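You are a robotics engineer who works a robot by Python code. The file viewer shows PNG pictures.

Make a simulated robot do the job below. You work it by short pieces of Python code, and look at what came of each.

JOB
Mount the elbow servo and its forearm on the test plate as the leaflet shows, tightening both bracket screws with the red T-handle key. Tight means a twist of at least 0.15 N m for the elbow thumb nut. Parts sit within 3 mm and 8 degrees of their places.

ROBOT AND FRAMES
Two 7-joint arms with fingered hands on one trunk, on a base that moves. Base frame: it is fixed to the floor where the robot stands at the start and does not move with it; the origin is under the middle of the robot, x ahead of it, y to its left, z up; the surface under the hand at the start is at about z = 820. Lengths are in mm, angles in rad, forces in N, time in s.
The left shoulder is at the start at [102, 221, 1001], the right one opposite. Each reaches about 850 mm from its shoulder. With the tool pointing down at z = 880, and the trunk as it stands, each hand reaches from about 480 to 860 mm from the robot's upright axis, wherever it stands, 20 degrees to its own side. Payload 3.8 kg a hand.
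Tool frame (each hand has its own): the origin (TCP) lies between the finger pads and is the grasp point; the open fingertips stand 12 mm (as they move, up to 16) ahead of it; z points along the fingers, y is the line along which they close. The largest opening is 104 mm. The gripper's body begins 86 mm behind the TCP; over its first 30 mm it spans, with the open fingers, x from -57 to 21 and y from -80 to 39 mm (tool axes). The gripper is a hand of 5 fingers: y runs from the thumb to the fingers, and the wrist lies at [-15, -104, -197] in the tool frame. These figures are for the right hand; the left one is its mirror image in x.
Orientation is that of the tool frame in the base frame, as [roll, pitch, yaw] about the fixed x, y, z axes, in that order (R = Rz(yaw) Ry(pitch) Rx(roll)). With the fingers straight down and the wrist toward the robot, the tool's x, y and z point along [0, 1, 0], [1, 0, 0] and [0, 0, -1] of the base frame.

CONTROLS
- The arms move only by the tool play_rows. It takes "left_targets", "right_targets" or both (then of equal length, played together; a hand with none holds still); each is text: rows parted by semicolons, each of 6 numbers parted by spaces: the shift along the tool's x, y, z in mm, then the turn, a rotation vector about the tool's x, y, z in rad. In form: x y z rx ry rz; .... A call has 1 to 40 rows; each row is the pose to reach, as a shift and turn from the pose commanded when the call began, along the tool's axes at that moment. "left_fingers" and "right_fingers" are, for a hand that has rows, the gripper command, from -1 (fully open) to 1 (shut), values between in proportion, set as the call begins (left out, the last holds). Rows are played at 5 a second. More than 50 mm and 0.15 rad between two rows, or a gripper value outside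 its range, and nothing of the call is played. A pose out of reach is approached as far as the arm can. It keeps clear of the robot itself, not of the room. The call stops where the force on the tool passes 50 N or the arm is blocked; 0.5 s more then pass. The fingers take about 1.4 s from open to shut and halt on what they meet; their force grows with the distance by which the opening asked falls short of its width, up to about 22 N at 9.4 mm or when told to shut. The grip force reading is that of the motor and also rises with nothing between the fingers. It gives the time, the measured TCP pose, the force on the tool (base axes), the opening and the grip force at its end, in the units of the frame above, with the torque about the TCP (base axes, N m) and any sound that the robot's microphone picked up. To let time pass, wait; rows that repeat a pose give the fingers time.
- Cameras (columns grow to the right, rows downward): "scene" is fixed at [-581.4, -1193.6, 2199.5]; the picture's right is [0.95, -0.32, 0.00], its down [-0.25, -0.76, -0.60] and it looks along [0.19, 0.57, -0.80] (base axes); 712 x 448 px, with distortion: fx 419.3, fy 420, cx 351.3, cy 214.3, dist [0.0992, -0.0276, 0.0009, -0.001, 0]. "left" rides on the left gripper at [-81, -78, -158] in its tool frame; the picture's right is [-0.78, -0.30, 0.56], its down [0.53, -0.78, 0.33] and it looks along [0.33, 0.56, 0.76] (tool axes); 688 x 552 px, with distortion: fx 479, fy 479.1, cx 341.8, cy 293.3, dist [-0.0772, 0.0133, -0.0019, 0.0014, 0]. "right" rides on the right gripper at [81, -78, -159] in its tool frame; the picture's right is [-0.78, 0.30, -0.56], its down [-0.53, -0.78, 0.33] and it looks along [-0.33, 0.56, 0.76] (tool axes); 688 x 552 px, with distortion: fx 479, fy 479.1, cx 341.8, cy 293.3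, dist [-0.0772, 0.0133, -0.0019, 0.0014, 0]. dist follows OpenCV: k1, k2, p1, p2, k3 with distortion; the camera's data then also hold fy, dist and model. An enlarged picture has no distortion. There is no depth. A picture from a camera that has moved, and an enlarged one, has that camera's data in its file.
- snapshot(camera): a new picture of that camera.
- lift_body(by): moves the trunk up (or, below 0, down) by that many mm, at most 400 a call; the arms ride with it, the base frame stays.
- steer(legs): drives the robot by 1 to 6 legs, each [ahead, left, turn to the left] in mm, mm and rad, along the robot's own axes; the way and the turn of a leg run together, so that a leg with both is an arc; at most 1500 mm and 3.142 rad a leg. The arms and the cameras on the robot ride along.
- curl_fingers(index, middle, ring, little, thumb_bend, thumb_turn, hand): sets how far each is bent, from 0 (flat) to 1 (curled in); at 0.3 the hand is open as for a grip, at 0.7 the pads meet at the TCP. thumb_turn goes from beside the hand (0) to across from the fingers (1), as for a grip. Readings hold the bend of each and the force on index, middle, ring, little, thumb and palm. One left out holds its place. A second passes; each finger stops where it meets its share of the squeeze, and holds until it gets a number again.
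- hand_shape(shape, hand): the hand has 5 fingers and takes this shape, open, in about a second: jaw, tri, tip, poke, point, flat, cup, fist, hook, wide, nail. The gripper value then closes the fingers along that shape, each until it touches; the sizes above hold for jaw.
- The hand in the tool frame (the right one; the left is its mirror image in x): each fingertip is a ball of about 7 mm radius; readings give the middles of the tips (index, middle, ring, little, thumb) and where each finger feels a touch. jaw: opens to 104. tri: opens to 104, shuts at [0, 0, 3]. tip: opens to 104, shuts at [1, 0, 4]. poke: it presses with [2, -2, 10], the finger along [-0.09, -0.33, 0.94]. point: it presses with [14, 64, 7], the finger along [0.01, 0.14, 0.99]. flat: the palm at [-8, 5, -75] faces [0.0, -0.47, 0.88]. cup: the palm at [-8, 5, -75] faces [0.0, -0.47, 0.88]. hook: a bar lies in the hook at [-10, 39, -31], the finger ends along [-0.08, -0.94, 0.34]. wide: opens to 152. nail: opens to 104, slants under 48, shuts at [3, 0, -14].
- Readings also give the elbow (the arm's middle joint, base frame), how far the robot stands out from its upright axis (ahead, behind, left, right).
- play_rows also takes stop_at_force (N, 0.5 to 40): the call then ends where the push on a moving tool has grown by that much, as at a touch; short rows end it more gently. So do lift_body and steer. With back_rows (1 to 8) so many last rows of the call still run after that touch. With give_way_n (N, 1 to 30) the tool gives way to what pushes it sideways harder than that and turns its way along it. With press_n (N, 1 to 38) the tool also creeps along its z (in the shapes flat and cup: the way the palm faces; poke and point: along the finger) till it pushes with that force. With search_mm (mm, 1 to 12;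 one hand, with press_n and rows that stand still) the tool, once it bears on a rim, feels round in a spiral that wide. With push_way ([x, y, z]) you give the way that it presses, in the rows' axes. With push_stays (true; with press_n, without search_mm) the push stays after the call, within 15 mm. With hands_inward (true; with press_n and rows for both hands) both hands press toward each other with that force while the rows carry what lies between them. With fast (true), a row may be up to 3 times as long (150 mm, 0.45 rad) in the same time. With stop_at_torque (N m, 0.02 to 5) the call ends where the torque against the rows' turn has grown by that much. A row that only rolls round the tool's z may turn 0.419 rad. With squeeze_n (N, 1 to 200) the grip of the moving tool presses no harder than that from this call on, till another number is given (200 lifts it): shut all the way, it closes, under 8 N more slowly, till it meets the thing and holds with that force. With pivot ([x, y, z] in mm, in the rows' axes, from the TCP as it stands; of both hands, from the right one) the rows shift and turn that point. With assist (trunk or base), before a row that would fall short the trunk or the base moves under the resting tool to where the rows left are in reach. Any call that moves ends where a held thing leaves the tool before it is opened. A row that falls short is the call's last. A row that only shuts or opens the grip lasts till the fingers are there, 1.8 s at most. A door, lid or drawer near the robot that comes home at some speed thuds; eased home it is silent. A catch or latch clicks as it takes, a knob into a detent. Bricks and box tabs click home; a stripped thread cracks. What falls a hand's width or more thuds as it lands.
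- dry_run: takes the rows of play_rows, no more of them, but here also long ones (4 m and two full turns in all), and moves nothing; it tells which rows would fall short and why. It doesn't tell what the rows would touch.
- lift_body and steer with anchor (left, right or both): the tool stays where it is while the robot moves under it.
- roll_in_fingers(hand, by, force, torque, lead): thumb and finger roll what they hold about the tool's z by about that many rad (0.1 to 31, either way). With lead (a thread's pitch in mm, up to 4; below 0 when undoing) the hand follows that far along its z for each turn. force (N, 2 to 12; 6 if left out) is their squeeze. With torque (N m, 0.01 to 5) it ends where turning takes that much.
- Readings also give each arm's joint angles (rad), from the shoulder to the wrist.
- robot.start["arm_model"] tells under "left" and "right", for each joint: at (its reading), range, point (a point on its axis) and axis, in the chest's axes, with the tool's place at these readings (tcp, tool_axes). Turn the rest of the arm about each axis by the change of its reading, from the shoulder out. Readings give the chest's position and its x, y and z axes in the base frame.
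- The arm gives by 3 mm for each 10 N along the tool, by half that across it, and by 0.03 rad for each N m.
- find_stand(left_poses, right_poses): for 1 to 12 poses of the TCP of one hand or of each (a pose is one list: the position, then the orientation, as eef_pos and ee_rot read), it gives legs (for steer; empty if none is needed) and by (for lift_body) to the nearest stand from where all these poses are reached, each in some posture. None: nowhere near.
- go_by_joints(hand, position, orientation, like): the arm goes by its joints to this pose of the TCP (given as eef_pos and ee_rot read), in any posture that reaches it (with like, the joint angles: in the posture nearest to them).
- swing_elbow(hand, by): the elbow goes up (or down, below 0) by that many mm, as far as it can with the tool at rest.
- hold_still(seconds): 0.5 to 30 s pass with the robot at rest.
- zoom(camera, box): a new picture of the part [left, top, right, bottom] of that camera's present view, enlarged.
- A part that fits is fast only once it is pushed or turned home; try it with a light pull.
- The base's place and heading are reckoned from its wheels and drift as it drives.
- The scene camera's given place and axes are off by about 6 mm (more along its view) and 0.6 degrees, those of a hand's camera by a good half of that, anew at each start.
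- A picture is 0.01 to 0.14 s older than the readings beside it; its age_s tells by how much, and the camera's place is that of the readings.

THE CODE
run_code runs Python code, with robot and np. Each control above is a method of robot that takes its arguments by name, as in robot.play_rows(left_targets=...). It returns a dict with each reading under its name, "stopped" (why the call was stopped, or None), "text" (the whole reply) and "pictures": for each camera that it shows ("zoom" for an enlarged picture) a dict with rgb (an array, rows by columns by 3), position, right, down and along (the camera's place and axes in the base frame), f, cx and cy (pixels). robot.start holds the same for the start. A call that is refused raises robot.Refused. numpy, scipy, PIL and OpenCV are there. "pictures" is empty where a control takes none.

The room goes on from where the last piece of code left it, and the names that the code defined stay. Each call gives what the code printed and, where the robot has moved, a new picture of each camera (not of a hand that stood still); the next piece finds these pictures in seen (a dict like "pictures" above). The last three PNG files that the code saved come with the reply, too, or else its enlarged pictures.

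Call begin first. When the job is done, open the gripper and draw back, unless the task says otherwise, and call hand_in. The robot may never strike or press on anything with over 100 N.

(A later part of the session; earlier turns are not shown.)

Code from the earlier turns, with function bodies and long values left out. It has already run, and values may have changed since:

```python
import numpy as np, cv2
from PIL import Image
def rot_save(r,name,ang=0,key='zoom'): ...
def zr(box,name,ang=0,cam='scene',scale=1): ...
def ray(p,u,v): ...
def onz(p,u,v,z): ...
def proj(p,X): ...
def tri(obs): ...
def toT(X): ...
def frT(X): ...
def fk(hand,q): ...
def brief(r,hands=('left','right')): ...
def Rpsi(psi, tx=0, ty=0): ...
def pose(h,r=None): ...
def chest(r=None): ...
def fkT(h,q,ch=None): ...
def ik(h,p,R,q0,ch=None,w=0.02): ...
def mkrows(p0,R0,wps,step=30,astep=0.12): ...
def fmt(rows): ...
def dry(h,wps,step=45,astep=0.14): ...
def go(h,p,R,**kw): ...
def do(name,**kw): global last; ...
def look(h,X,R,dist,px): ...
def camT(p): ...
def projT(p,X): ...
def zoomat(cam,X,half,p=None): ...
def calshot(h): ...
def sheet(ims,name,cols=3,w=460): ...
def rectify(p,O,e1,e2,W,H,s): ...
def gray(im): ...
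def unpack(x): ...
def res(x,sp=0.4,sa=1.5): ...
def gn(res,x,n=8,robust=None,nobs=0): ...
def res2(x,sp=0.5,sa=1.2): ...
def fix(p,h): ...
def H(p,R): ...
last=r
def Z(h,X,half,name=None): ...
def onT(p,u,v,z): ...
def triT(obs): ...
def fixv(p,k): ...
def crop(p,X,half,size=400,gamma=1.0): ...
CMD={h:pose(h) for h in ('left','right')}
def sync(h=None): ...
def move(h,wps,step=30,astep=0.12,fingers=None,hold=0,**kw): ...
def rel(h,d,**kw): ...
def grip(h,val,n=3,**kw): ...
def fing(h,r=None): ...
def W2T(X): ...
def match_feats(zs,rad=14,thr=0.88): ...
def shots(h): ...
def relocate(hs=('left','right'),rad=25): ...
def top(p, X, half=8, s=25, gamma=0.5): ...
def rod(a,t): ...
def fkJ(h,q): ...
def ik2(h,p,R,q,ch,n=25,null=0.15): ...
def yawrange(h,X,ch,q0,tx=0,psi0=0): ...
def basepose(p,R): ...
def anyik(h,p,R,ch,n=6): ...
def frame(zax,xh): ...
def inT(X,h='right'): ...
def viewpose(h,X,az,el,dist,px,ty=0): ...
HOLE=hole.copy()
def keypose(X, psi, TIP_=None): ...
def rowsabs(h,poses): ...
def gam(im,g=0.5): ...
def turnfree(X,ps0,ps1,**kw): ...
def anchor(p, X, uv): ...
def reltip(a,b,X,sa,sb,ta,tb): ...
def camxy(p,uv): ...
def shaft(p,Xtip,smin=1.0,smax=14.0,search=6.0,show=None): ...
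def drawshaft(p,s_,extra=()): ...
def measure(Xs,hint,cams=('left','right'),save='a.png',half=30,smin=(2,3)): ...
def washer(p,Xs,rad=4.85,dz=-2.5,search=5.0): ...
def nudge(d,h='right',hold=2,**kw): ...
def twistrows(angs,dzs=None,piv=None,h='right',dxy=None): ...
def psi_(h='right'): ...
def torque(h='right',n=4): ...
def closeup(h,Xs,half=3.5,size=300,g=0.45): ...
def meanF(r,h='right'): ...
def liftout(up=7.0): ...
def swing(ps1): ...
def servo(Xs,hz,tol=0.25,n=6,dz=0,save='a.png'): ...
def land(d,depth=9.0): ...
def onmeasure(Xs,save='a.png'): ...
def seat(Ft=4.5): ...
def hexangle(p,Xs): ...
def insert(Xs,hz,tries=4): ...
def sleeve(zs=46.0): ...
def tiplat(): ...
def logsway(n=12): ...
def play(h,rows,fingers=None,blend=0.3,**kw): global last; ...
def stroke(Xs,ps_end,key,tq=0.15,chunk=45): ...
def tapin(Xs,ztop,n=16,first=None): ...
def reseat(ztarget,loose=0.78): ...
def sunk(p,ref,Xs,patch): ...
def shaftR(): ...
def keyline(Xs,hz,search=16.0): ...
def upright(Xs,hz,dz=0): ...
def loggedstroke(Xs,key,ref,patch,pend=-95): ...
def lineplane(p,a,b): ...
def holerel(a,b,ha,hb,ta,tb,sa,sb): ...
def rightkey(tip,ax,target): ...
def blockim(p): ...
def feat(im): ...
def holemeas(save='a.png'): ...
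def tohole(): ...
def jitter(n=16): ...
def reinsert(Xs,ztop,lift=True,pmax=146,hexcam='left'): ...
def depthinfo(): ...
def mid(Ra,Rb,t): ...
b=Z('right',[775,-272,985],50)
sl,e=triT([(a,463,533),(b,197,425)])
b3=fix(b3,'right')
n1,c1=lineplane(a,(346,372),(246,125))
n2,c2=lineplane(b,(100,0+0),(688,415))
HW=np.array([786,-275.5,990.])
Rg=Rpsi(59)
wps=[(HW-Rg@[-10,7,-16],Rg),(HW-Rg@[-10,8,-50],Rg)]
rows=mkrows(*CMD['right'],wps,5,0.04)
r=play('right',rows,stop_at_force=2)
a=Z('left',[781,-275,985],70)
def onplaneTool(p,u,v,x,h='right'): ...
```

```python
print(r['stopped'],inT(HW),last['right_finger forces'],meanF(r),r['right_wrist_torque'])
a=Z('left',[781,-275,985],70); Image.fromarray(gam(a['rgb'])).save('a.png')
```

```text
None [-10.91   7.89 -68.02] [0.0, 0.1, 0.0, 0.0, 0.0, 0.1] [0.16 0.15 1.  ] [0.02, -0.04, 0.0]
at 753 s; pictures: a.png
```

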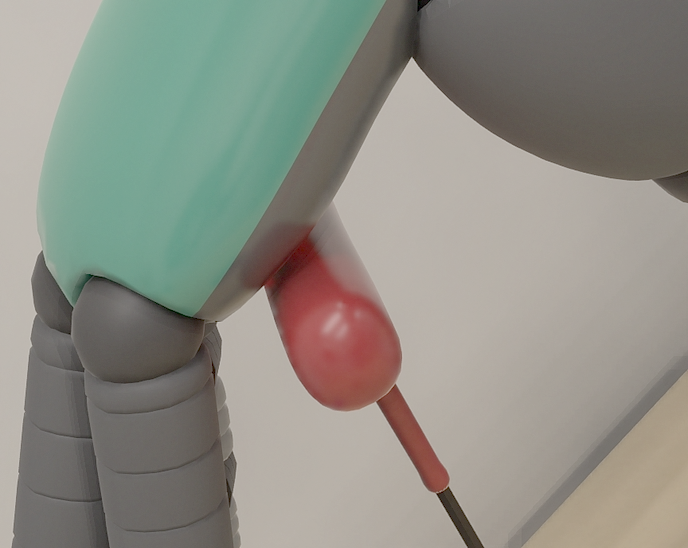

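```python
for i in range(6):
    r=nudge([0,0,-1],step=1,hold=3); F=meanF(r); print(inT(HW),CMD['right'][0][2],last['right_finger forces'],F,r.get('right_touch'))
    if F[2]>1.5: break
a=Z('left',[781,-275,985],70); Image.fromarray(gam(a['rgb'])).save('a.png')
```

```text
[-11.07   8.82 -68.82] 920.67 [0.0, 0.0, 0.0, 0.0, 0.1, 0.3] [-0.32  0.17  0.31] None
[-10.45   7.09 -69.02] 919.67 [0.1, 0.0, 0.0, 0.0, 0.0, 0.1] [-0.2   0.17  0.4 ] None
[-10.6    6.96 -69.42] 918.67 [0.0, 0.0, 0.0, 0.0, 0.0, 0.6] [-0.23  0.29  0.74] None
[-10.79   8.52 -71.6 ] 917.67 [0.0, 0.0, 0.0, 0.0, 0.1, 1.6] [0.4  0.57 1.94] None
at 757 s; pictures: scene, right, a.png
```

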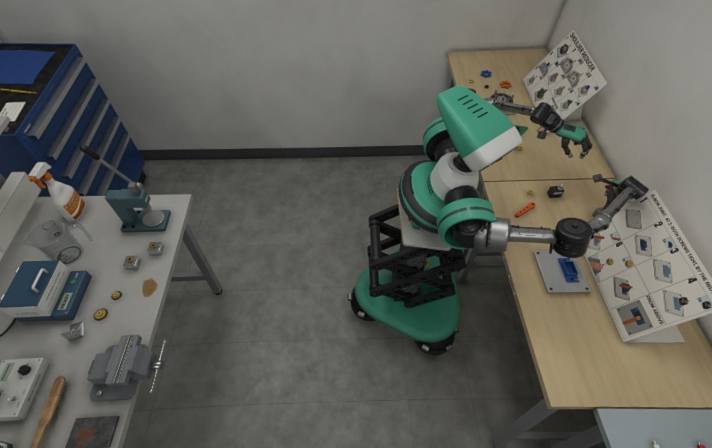

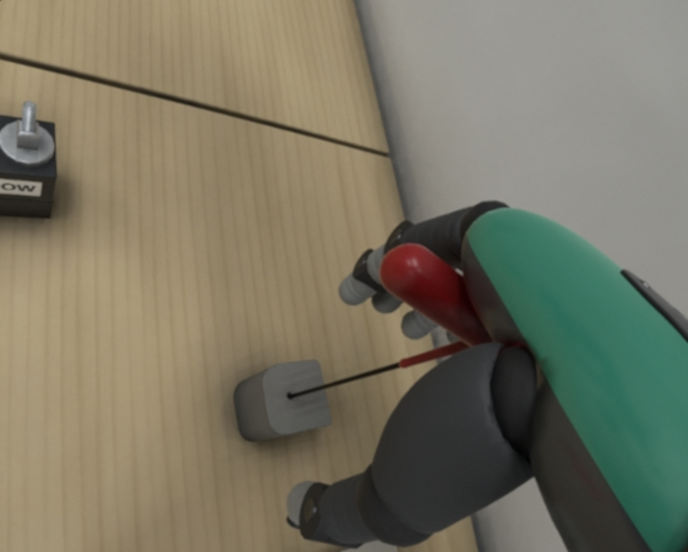

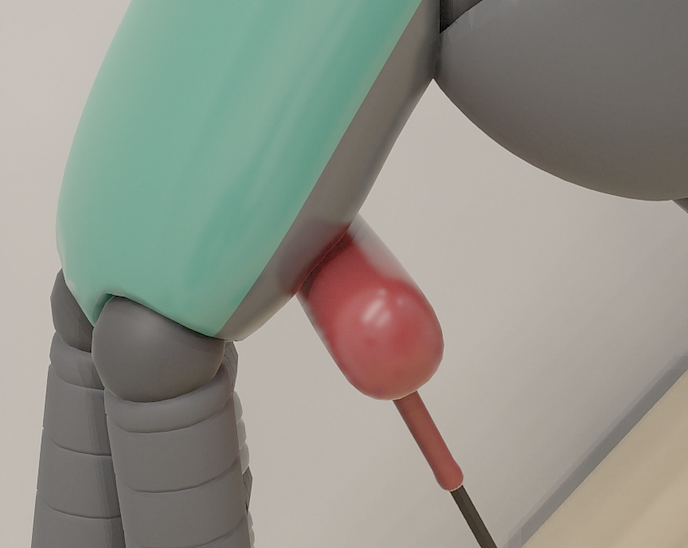

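```python
r=nudge([0,0,19],step=3,hold=2); print(inT(HW))
ims=[]
for c in (0.65,0.75,0.82,0.88):
    r=do('curl_fingers',hand='right',index=c,ring=c,little=c); print(c,r['right_bend'],r['right_finger forces'],r.get('right_touch'),meanF(r))
    a=Z('left',[781,-275,980],80); ims.append(gam(a['rgb']))
    if max(r['right_finger forces'])>1.5: break
sheet(ims,'a.png',2,600)
```

```text
[-10.19   8.96 -52.12]
0.65 [0.64, 0.35, 0.64, 0.52, 0.43, 1.0] [0.0, 0.0, 0.1, 0.1, 0.0, 0.0] None [-0.2  -0.07 -0.23]
0.75 [0.75, 0.35, 0.75, 0.72, 0.47, 1.0] [0.1, 0.1, 0.1, 0.0, 0.0, 0.1] None [0.08 0.12 0.16]
0.82 [0.81, 0.35, 0.82, 0.79, 0.49, 1.0] [0.0, 0.0, 0.0, 0.0, 0.0, 0.1] None [0.01 0.07 0.05]
0.88 [0.87, 0.35, 0.88, 0.86, 0.45, 1.0] [0.1, 0.1, 0.1, 0.2, 0.0, 0.0] None [-0.1   0.32 -0.05]
at 764 s; pictures: scene, right, a.png
```

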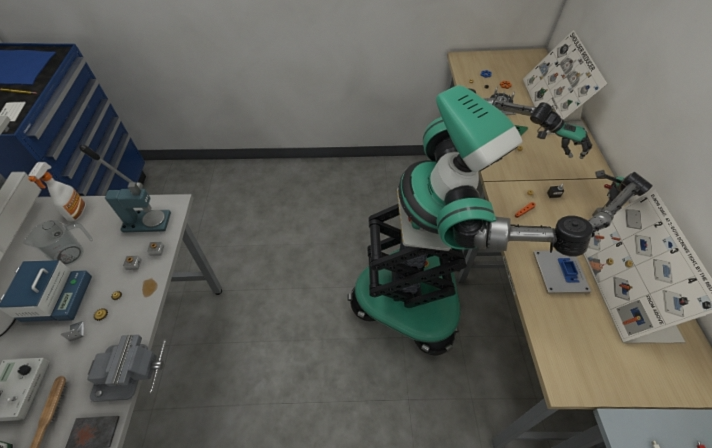

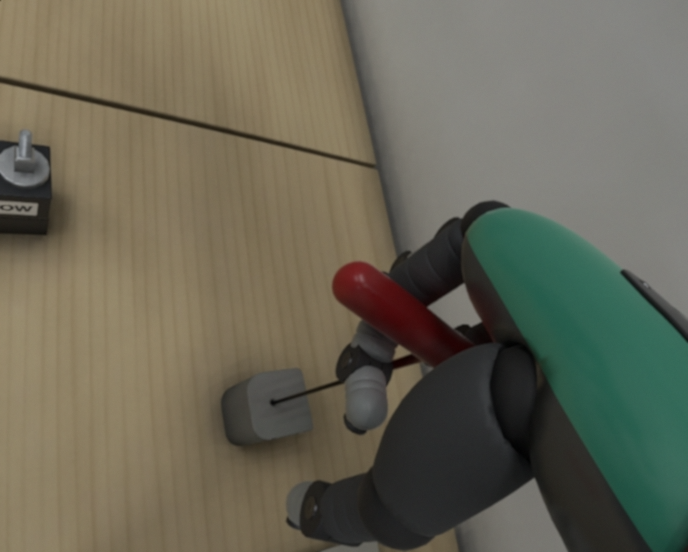

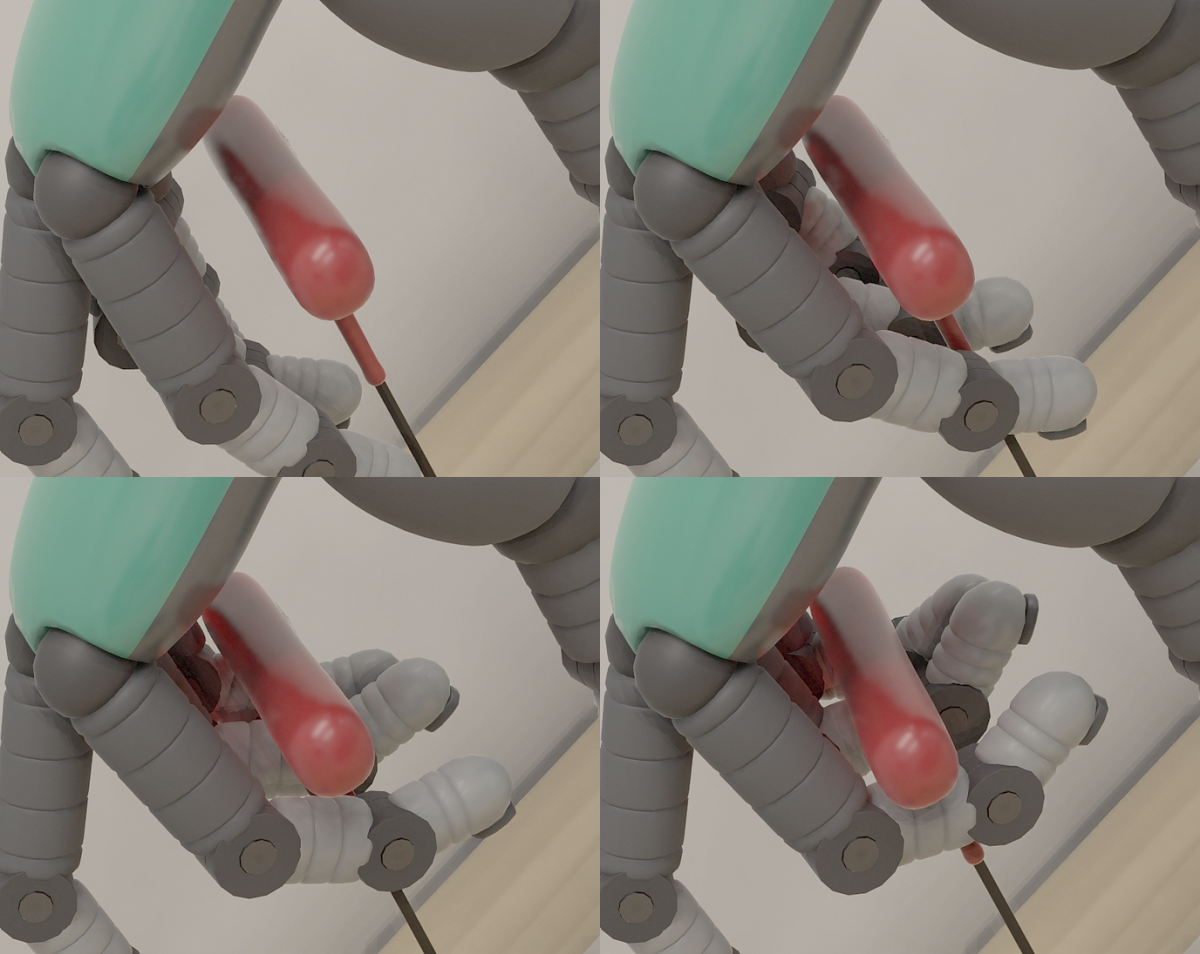

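```python
s_=688/600
for nm,uv,x in [('pip',(260,378),14),('dip',(405,332),13),('tip',(458,230),5),('handle end',(310,285),24),('far',(243,125),-46)]:
    print(nm,onplaneTool(a,uv[0]*s_,uv[1]*s_,x))
print(r['right_fingertips'])
ims=[]
for c in (0.92,0.95,0.98,1.0):
    r=do('curl_fingers',hand='right',index=c,ring=c,little=c); print(c,r['right_bend'],r['right_finger forces'],r.get('right_touch'),meanF(r))
    a=Z('left',[781,-275,980],80); ims.append(gam(a['rgb']))
    if np.linalg.norm(meanF(r))>2.5: break
sheet(ims,'a.png',2,600)
```

```text
pip [ 14.    23.04 -33.13]
dip [ 13.    -0.91 -25.17]
tip [  5.   -16.34 -32.53]
handle end [ 24.     7.95 -48.09]
far [-46.     4.19 -51.74]
[[4.1, -17.2, -32.0], [-11.2, 53.7, 4.1], [-23.8, -16.8, -39.9], [-35.5, -15.2, -40.0], [-5.0, -44.4, 2.6]]
0.92 [0.93, 0.35, 0.92, 0.92, 0.45, 1.0] [0.2, 0.0, 0.0, 0.2, 0.1, 0.0] None [-0.11  0.29 -0.74]
0.95 [0.95, 0.35, 0.95, 0.95, 0.45, 1.0] [0.1, 0.1, 0.1, 0.0, 0.0, 0.1] None [-0.03 -0.14 -0.66]
0.98 [0.98, 0.35, 0.98, 0.98, 0.45, 1.0] [0.1, 0.0, 0.1, 0.0, 0.0, 0.0] None [ 0.26  0.03 -0.46]
1.0 [1.0, 0.35, 1.0, 1.0, 0.44, 1.0] [0.1, 0.1, 0.0, 0.1, 0.0, 0.0] None [ 0.37 -0.06 -0.19]
at 769 s; pictures: scene, right, a.png
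```

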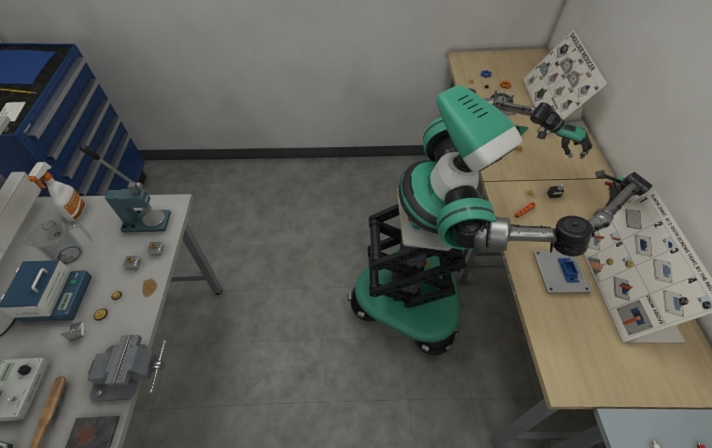

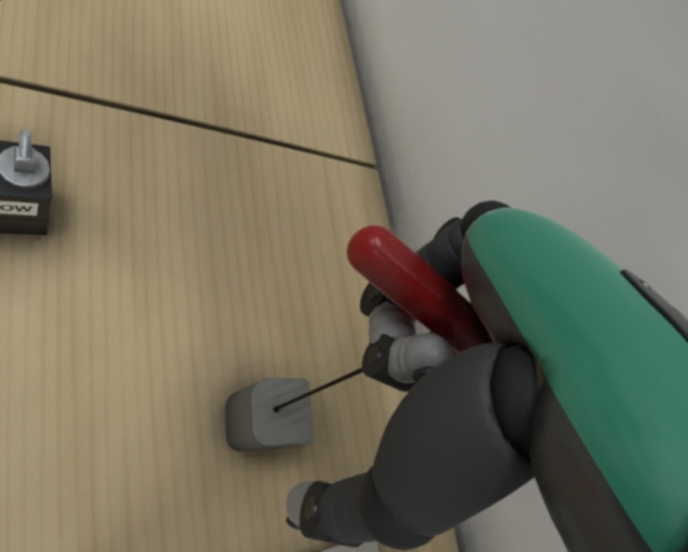

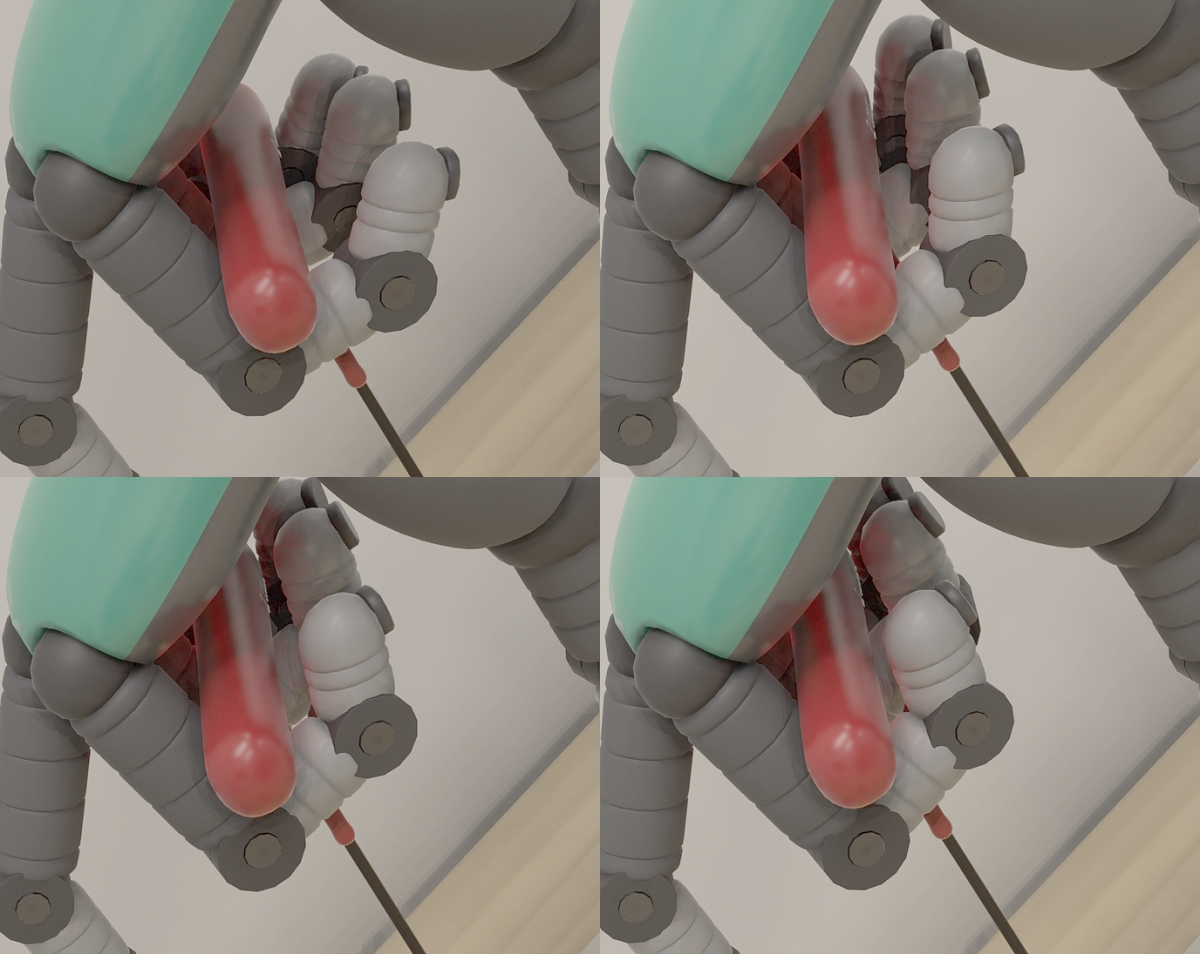

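```python
a=Z('left',HOLE+[0,0,-10],55); b=Z('right',HOLE+[0,0,-10],55)
ims=[]
for p in (a,b):
    im=gam(p['rgb']).copy(); cv2.drawMarker(im,tuple(np.int32(projT(p,HOLE)[0])),(255,0,0),cv2.MARKER_CROSS,12,1); ims.append(im)
sheet(ims,'a.png',2,688)
```

```text
at 769 s; pictures: a.png
```

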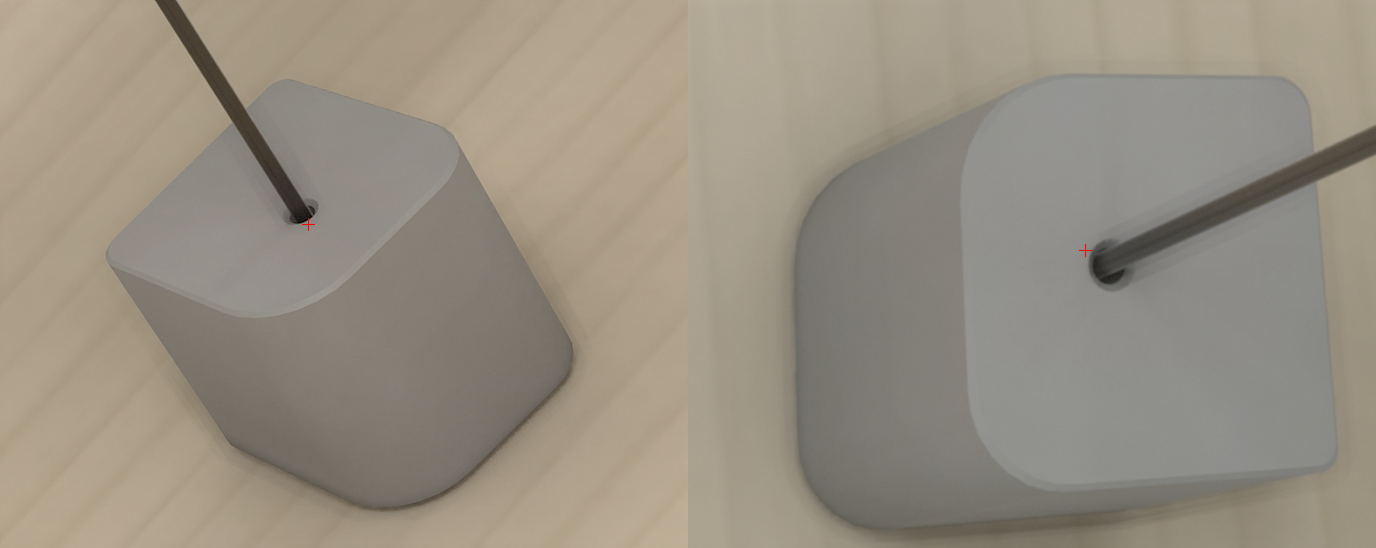

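```python
for c in (0.96,0.92,0.87,0.8,0.65,0.45):
    r=do('curl_fingers',hand='right',index=c,ring=c,little=c)
print(r['right_bend'],r['right_finger forces'])
r=nudge([0,0,40],step=8,hold=2)
a=Z('left',HOLE+[0,0,-10],55); b=Z('right',HOLE+[0,0,-10],55)
ims=[]
for p in (a,b):
    im=gam(p['rgb']).copy(); cv2.drawMarker(im,tuple(np.int32(projT(p,HOLE)[0])),(255,0,0),cv2.MARKER_CROSS,12,1); ims.append(im)
sheet(ims,'a.png',2,688)
```

```text
[0.46, 0.35, 0.45, 0.52, 0.43, 1.0] [0.1, 0.0, 0.1, 0.1, 0.2, 0.0]
at 777 s; pictures: scene, right, a.png
```

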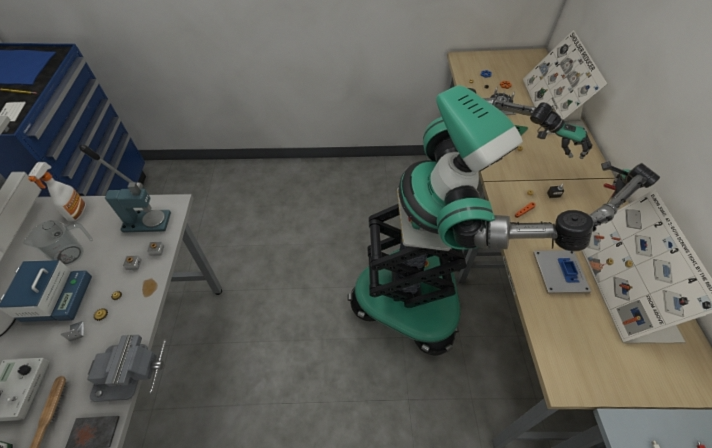

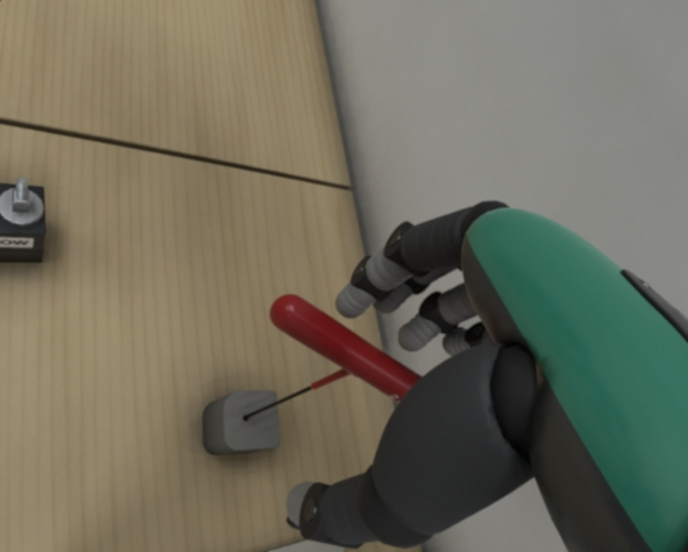

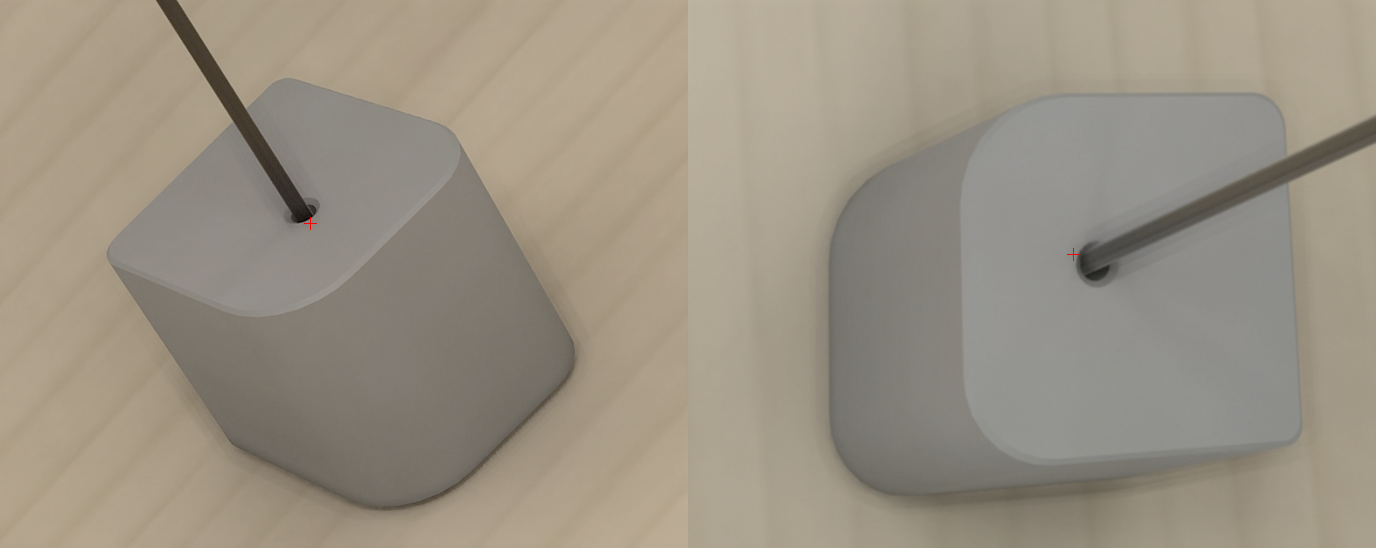

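```python
r=nudge([-15,0,62],step=15,hold=2); print(pose('right')[0])
ph3,Rh3,x=viewpose('left',pose('right')[0]+[0,0,55],149,3,300,(500,150)); print(ph3,x)
print(robot.dry_run(left_targets=fmt(mkrows(*CMD['left'],[(ph3,Rh3)],30,0.12)))['text'])
```

```text
[ 758.11 -276.46 1039.  ]
[ 689.02 -126.34 1060.25] [-26.7  -47.77]
every row is in reach
left fingertips at the last pose, as now bent (base frame): [[625.0, -344.0, 1070.0], [637.0, -330.0, 1071.0], [604.0, -276.0, 1093.0], [608.0, -265.0, 1096.0], [613.0, -319.0, 1045.0]]
at 779 s; pictures: scene, right
```

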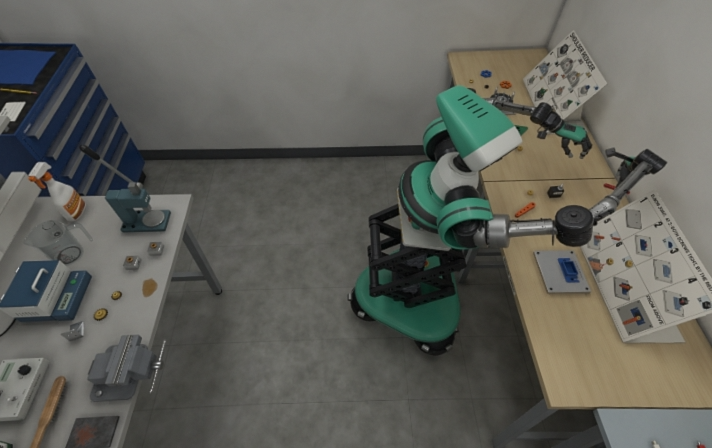

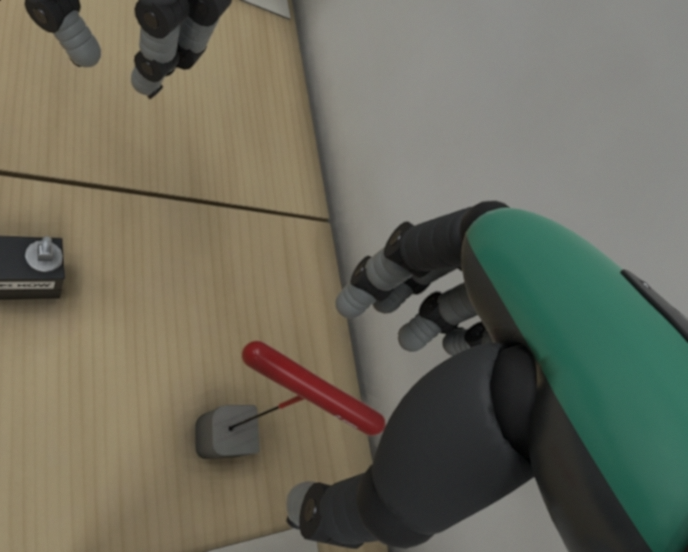

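```python
r=go('left',ph3,Rh3,hold=2)
r=do('hand_shape',hand='right',shape='hook'); print(r['right_fingertips'])
ims=[];HK=[]
def toolgrid(p,x=8,h='right'):
    im=gam(p['rgb']).copy(); P,R=pose(h)
    for y in range(-20,61,10):
        for z in range(-90,1,10):
            uv=projT(p,P+R@[x,y,z])[0]; cv2.circle(im,tuple(np.int32(uv)),2 if (y%20 or z%20) else 3,(255,255,0) if (y,z)!=(0,-60) else (255,0,0),-1)
    return im
for v in (-1,0,0.5,1.0):
    r=grip('right',v,n=5); P,R=pose('right'); a=Z('left',P+R@[8,15,-50],65); ims.append(toolgrid(a)); HK.append(a); print(v,r['right_fingertips'],r['right_finger forces'])
sheet(ims,'a.png',2,688)
```

```text
[[8.9, 35.1, -16.2], [-9.9, 40.2, -9.7], [-28.5, 35.0, -14.3], [-46.5, 24.3, -28.2], [50.1, 48.8, -41.8]]
-1 [[8.3, 32.9, -16.7], [-9.6, 37.3, -9.9], [-28.4, 31.6, -15.1], [-46.6, 20.6, -29.9], [49.6, 48.4, -41.3]] [0.1, 0.1, 0.1, 0.1, 0.0, 0.0]
0 [[7.6, 11.9, -32.7], [-10.0, 11.7, -27.5], [-27.1, 8.6, -32.6], [-44.4, 4.4, -45.0], [49.3, 48.8, -41.7]] [0.0, 0.1, 0.0, 0.1, 0.1, 0.0]
0.5 [[6.9, 7.6, -43.4], [-9.7, 5.8, -39.0], [-27.2, 4.6, -41.3], [-44.6, 0.7, -50.3], [38.7, 52.8, -43.8]] [0.0, 0.0, 0.0, 0.1, 0.1, 0.0]
1.0 [[8.4, 1.5, -59.6], [-10.2, 1.9, -57.8], [-26.6, 0.7, -60.5], [-43.9, 2.1, -59.2], [38.7, 52.8, -43.8]] [0.0, 0.1, 0.1, 0.0, 0.0, 0.0]
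at 790 s; pictures: scene, right, left, a.png
```

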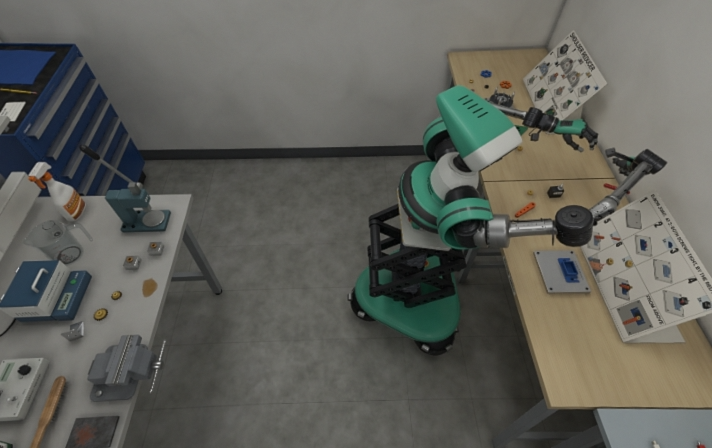

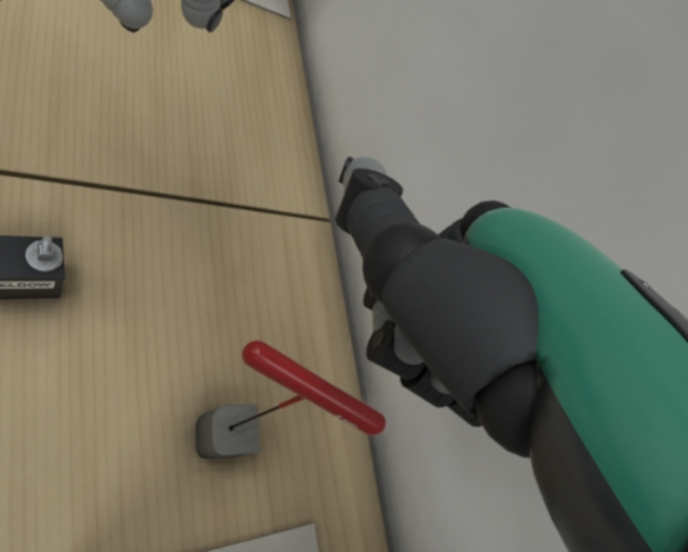

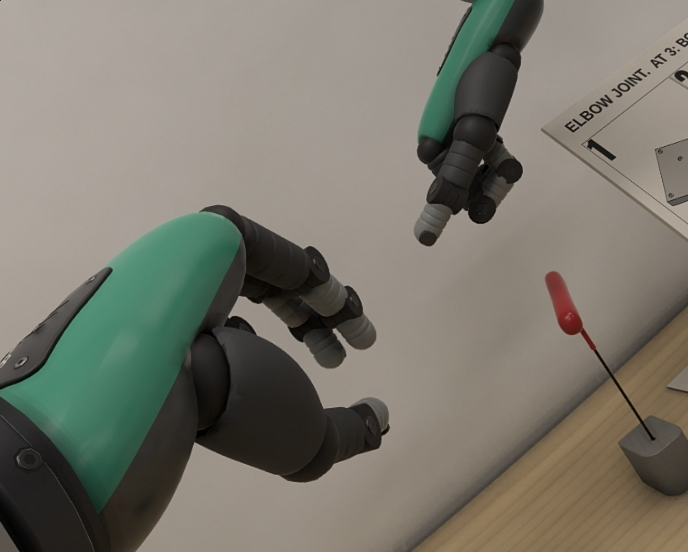

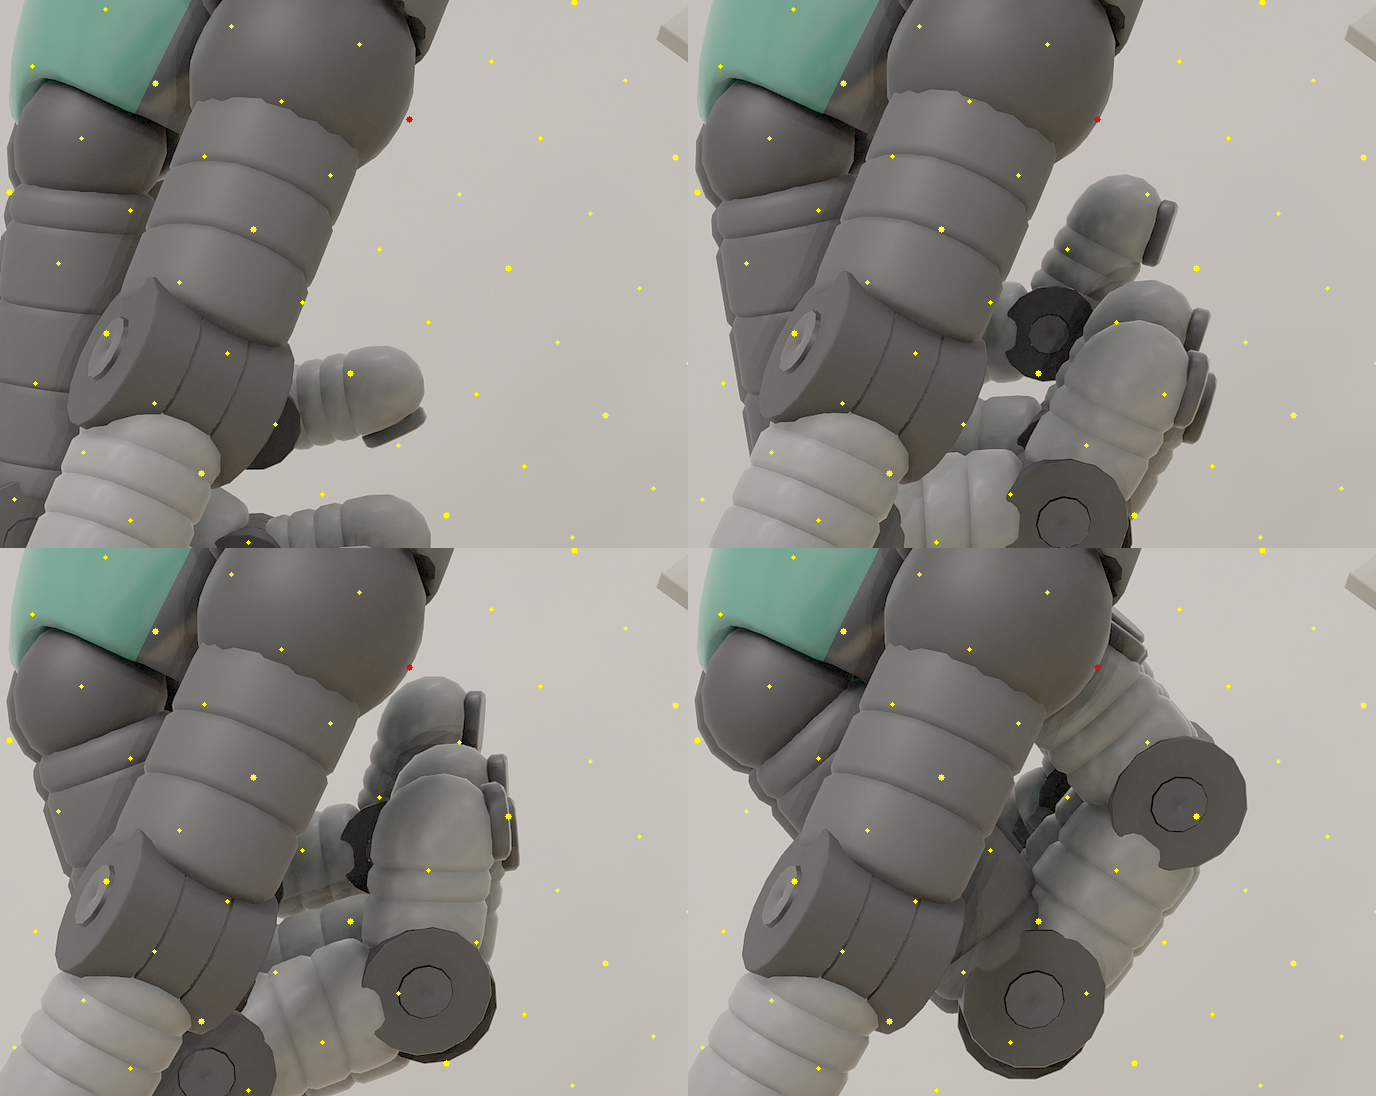

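```python
r=grip('right',-1,n=4); r=do('hand_shape',hand='right',shape='jaw'); r=grip('right',0.3,n=4)
def toolgrid(p,x=8,h='right',hc=None):
    im=gam(p['rgb']).copy(); P,R=pose(h)
    for y in range(-30,41,10):
        for z in range(-50,21,10):
            uv=projT(p,P+R@[x,y,z])[0]; cv2.circle(im,tuple(np.int32(uv)),2 if (y or z) else 4,(255,255,0),-1)
    if hc is not None:
        th=np.linspace(0,6.3,40); pts=projT(p,np.array([P+R@[x,hc[0]+7*np.cos(t),hc[1]+7*np.sin(t)] for t in th])); cv2.polylines(im,[np.int32(pts)],False,(255,0,0),1)
    return im
ims=[]
for c in (0.75,0.78):
    r=do('curl_fingers',hand='right',index=0.45,ring=0.45,little=0.45,middle=c,thumb_bend=0.5); r=do('hold_still',seconds=1); P,R=pose('right'); a=Z('left',P+R@[-10,5,-15],60); ims.append(toolgrid(a,-10.5,hc=(0,3))); print(c,r['right_bend'],r['right_fingertips'])
sheet(ims,'a.png',2,688)
```

```text
0.75 [0.45, 0.75, 0.45, 0.45, 0.52, 1.0] [[6.0, 38.7, 3.5], [-9.7, -2.5, -5.7], [-27.3, 40.4, 1.1], [-41.7, 41.9, -11.6], [-0.9, -34.3, 2.8]]
0.78 [0.45, 0.78, 0.45, 0.45, 0.52, 1.0] [[6.0, 38.7, 3.5], [-10.3, -6.9, -11.3], [-27.3, 40.4, 1.1], [-41.7, 41.9, -11.6], [-0.9, -34.3, 2.8]]
at 799 s; pictures: scene, right, a.png
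```

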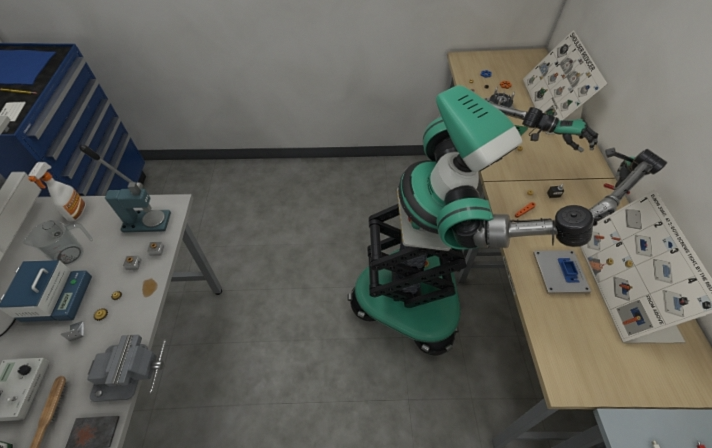

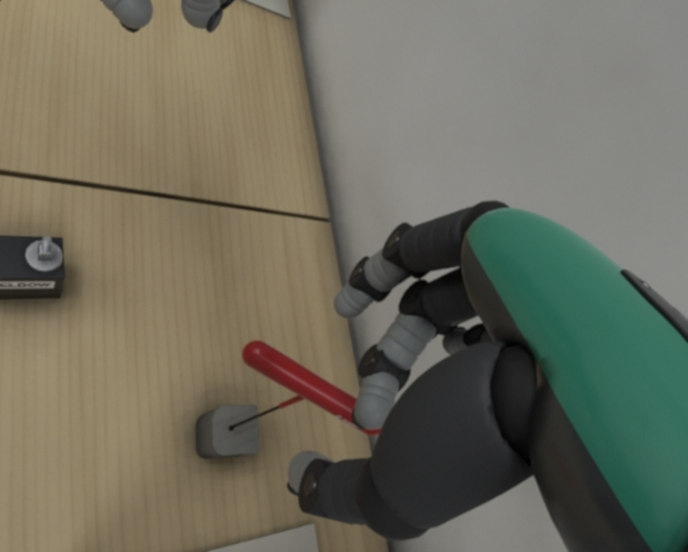

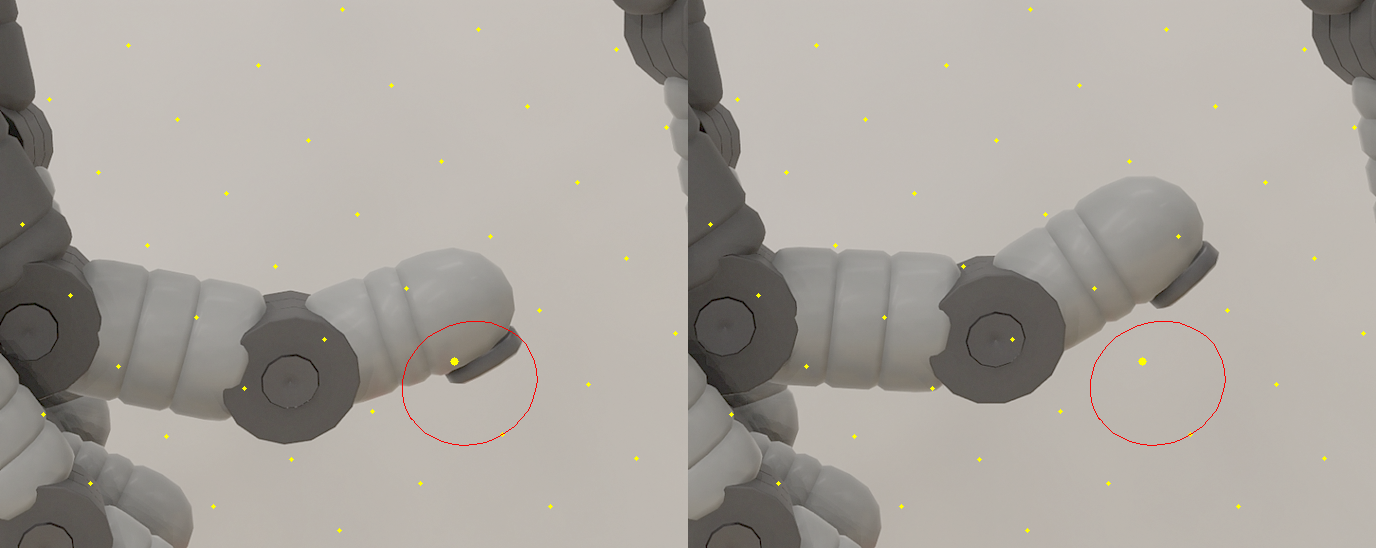

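```python
a=Z('left',[783,-272,980],75); b=Z('right',[783,-272,985],100)
Image.fromarray(gam(a['rgb'])).save('a.png');Image.fromarray(gam(b['rgb'])).save('b.png')
```

```text
at 799 s; pictures: a.png, b.png
```

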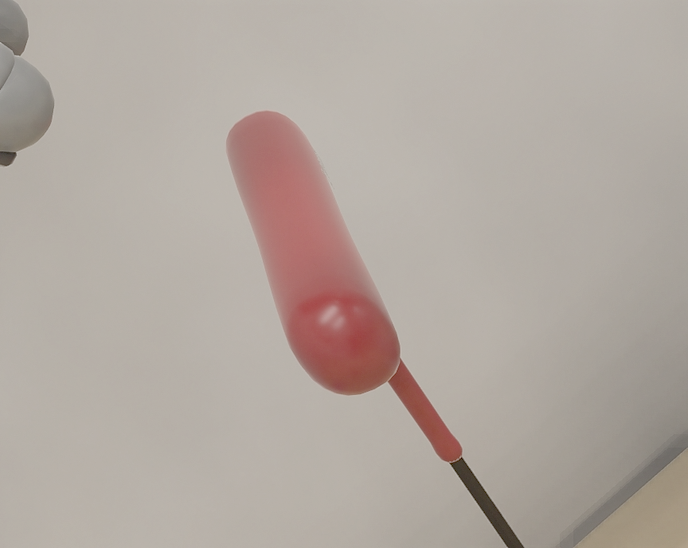

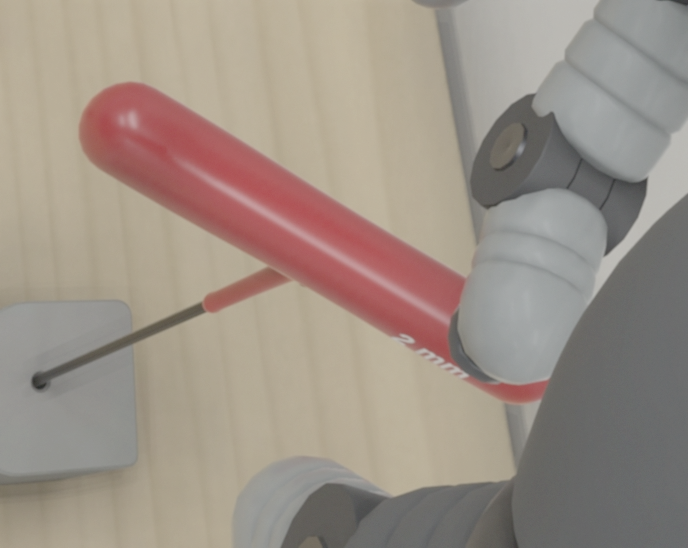

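```python
e1,er1=triT([(a,343,340),(b,128,130)]); e2,er2=triT([(a,268,153),(b,520,362)]); sl,er3=triT([(a,449,449),(b,212,303)])
print(e1,er1,e2,er2,sl,er3); HW=(e1+e2)/2; hd=np.degrees(np.arctan2(*(e2-e1)[[1,0]])); print(HW,hd,np.linalg.norm(e2-e1))
Rg=Rpsi(hd+90)
wps=[(HW-Rg@[-9,0,25],Rg),(HW-Rg@[-9,0,9],Rg)]
r=move('right',wps,step=8,astep=0.04,hold=2); print(inT(HW))
P,R=pose('right'); a=Z('left',P+R@[-10,0,0],60); Image.fromarray(toolgrid(a,-10,hc=(0,3))).save('a.png')
```

```text
[ 749.13 -250.12  986.88] [0.5, 0.5] [ 809.11 -288.4   990.83] [0.71, 0.71] [ 780.32 -270.53  947.57] [0.62, 0.62]
[ 779.12 -269.26  988.86] -32.54677139855525 71.26442814722411
[-8.19  0.38  9.73]
at 802 s; pictures: scene, right, a.png
```

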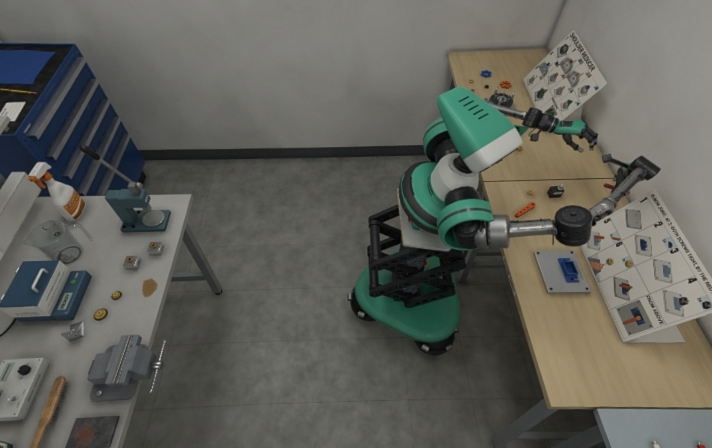

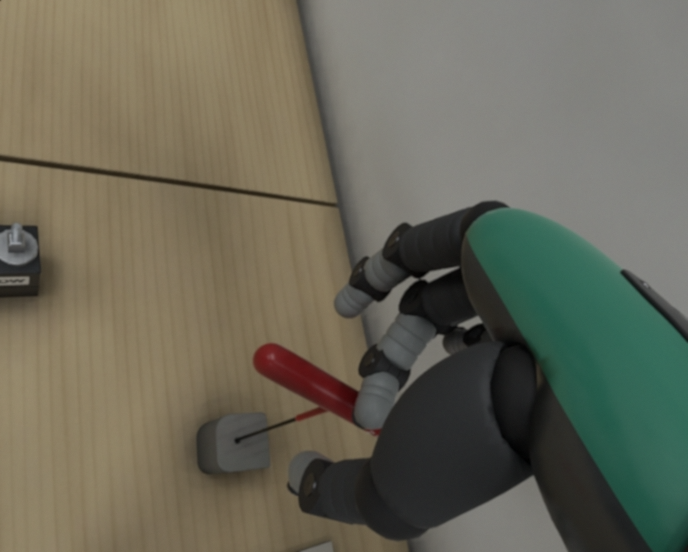

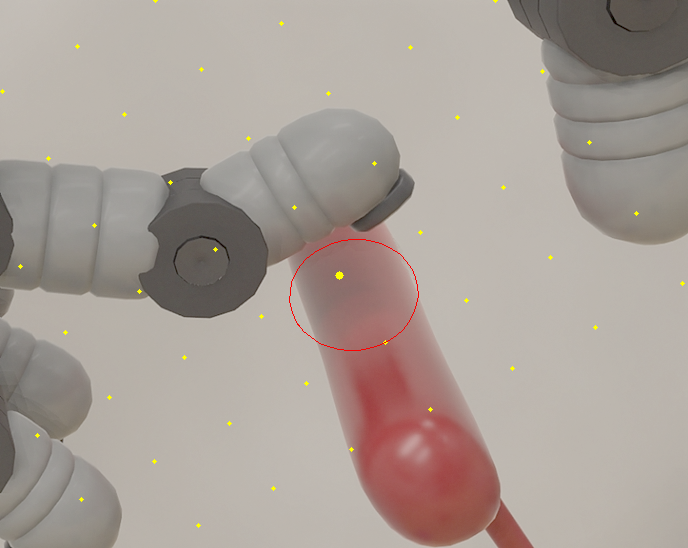

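```python
r=nudge([0,0,-4],step=2,hold=2)
for i in range(7):
    r=nudge([0,0,-1],step=1,hold=3); F=meanF(r); print(inT(HW),CMD['right'][0][2],last['right_finger forces'],F,r.get('right_touch'))
    if F[2]>0.8 or last['right_finger forces'][1]>0.5: break
P,R=pose('right'); a=Z('left',P+R@[-10,0,0],60); Image.fromarray(toolgrid(a,-10,hc=(0,3))).save('a.png')
```

```text
[-9.72  0.8   4.51] 993.0804965512666 [0.1, 0.0, 0.1, 0.0, 0.1, 0.0] [ 0.2  -0.14 -0.08] None
[-10.29   0.7    2.61] 992.0804965512666 [0.0, 0.1, 0.0, 0.0, 0.0, 0.0] [-0.13  0.14  0.04] None
[-9.95  0.46  2.21] 991.0804965512666 [0.1, 0.1, 0.0, 0.0, 0.0, 0.0] [-0.19  0.18  0.25] None
[-8.25  2.16  3.53] 990.0804965512666 [0.0, 3.1, 0.1, 0.0, 0.0, 0.1] [-0.18  0.01  2.66] [None, [-10.2, -0.3, -4.9], None, None, None]
at 807 s; pictures: scene, right, a.png
```

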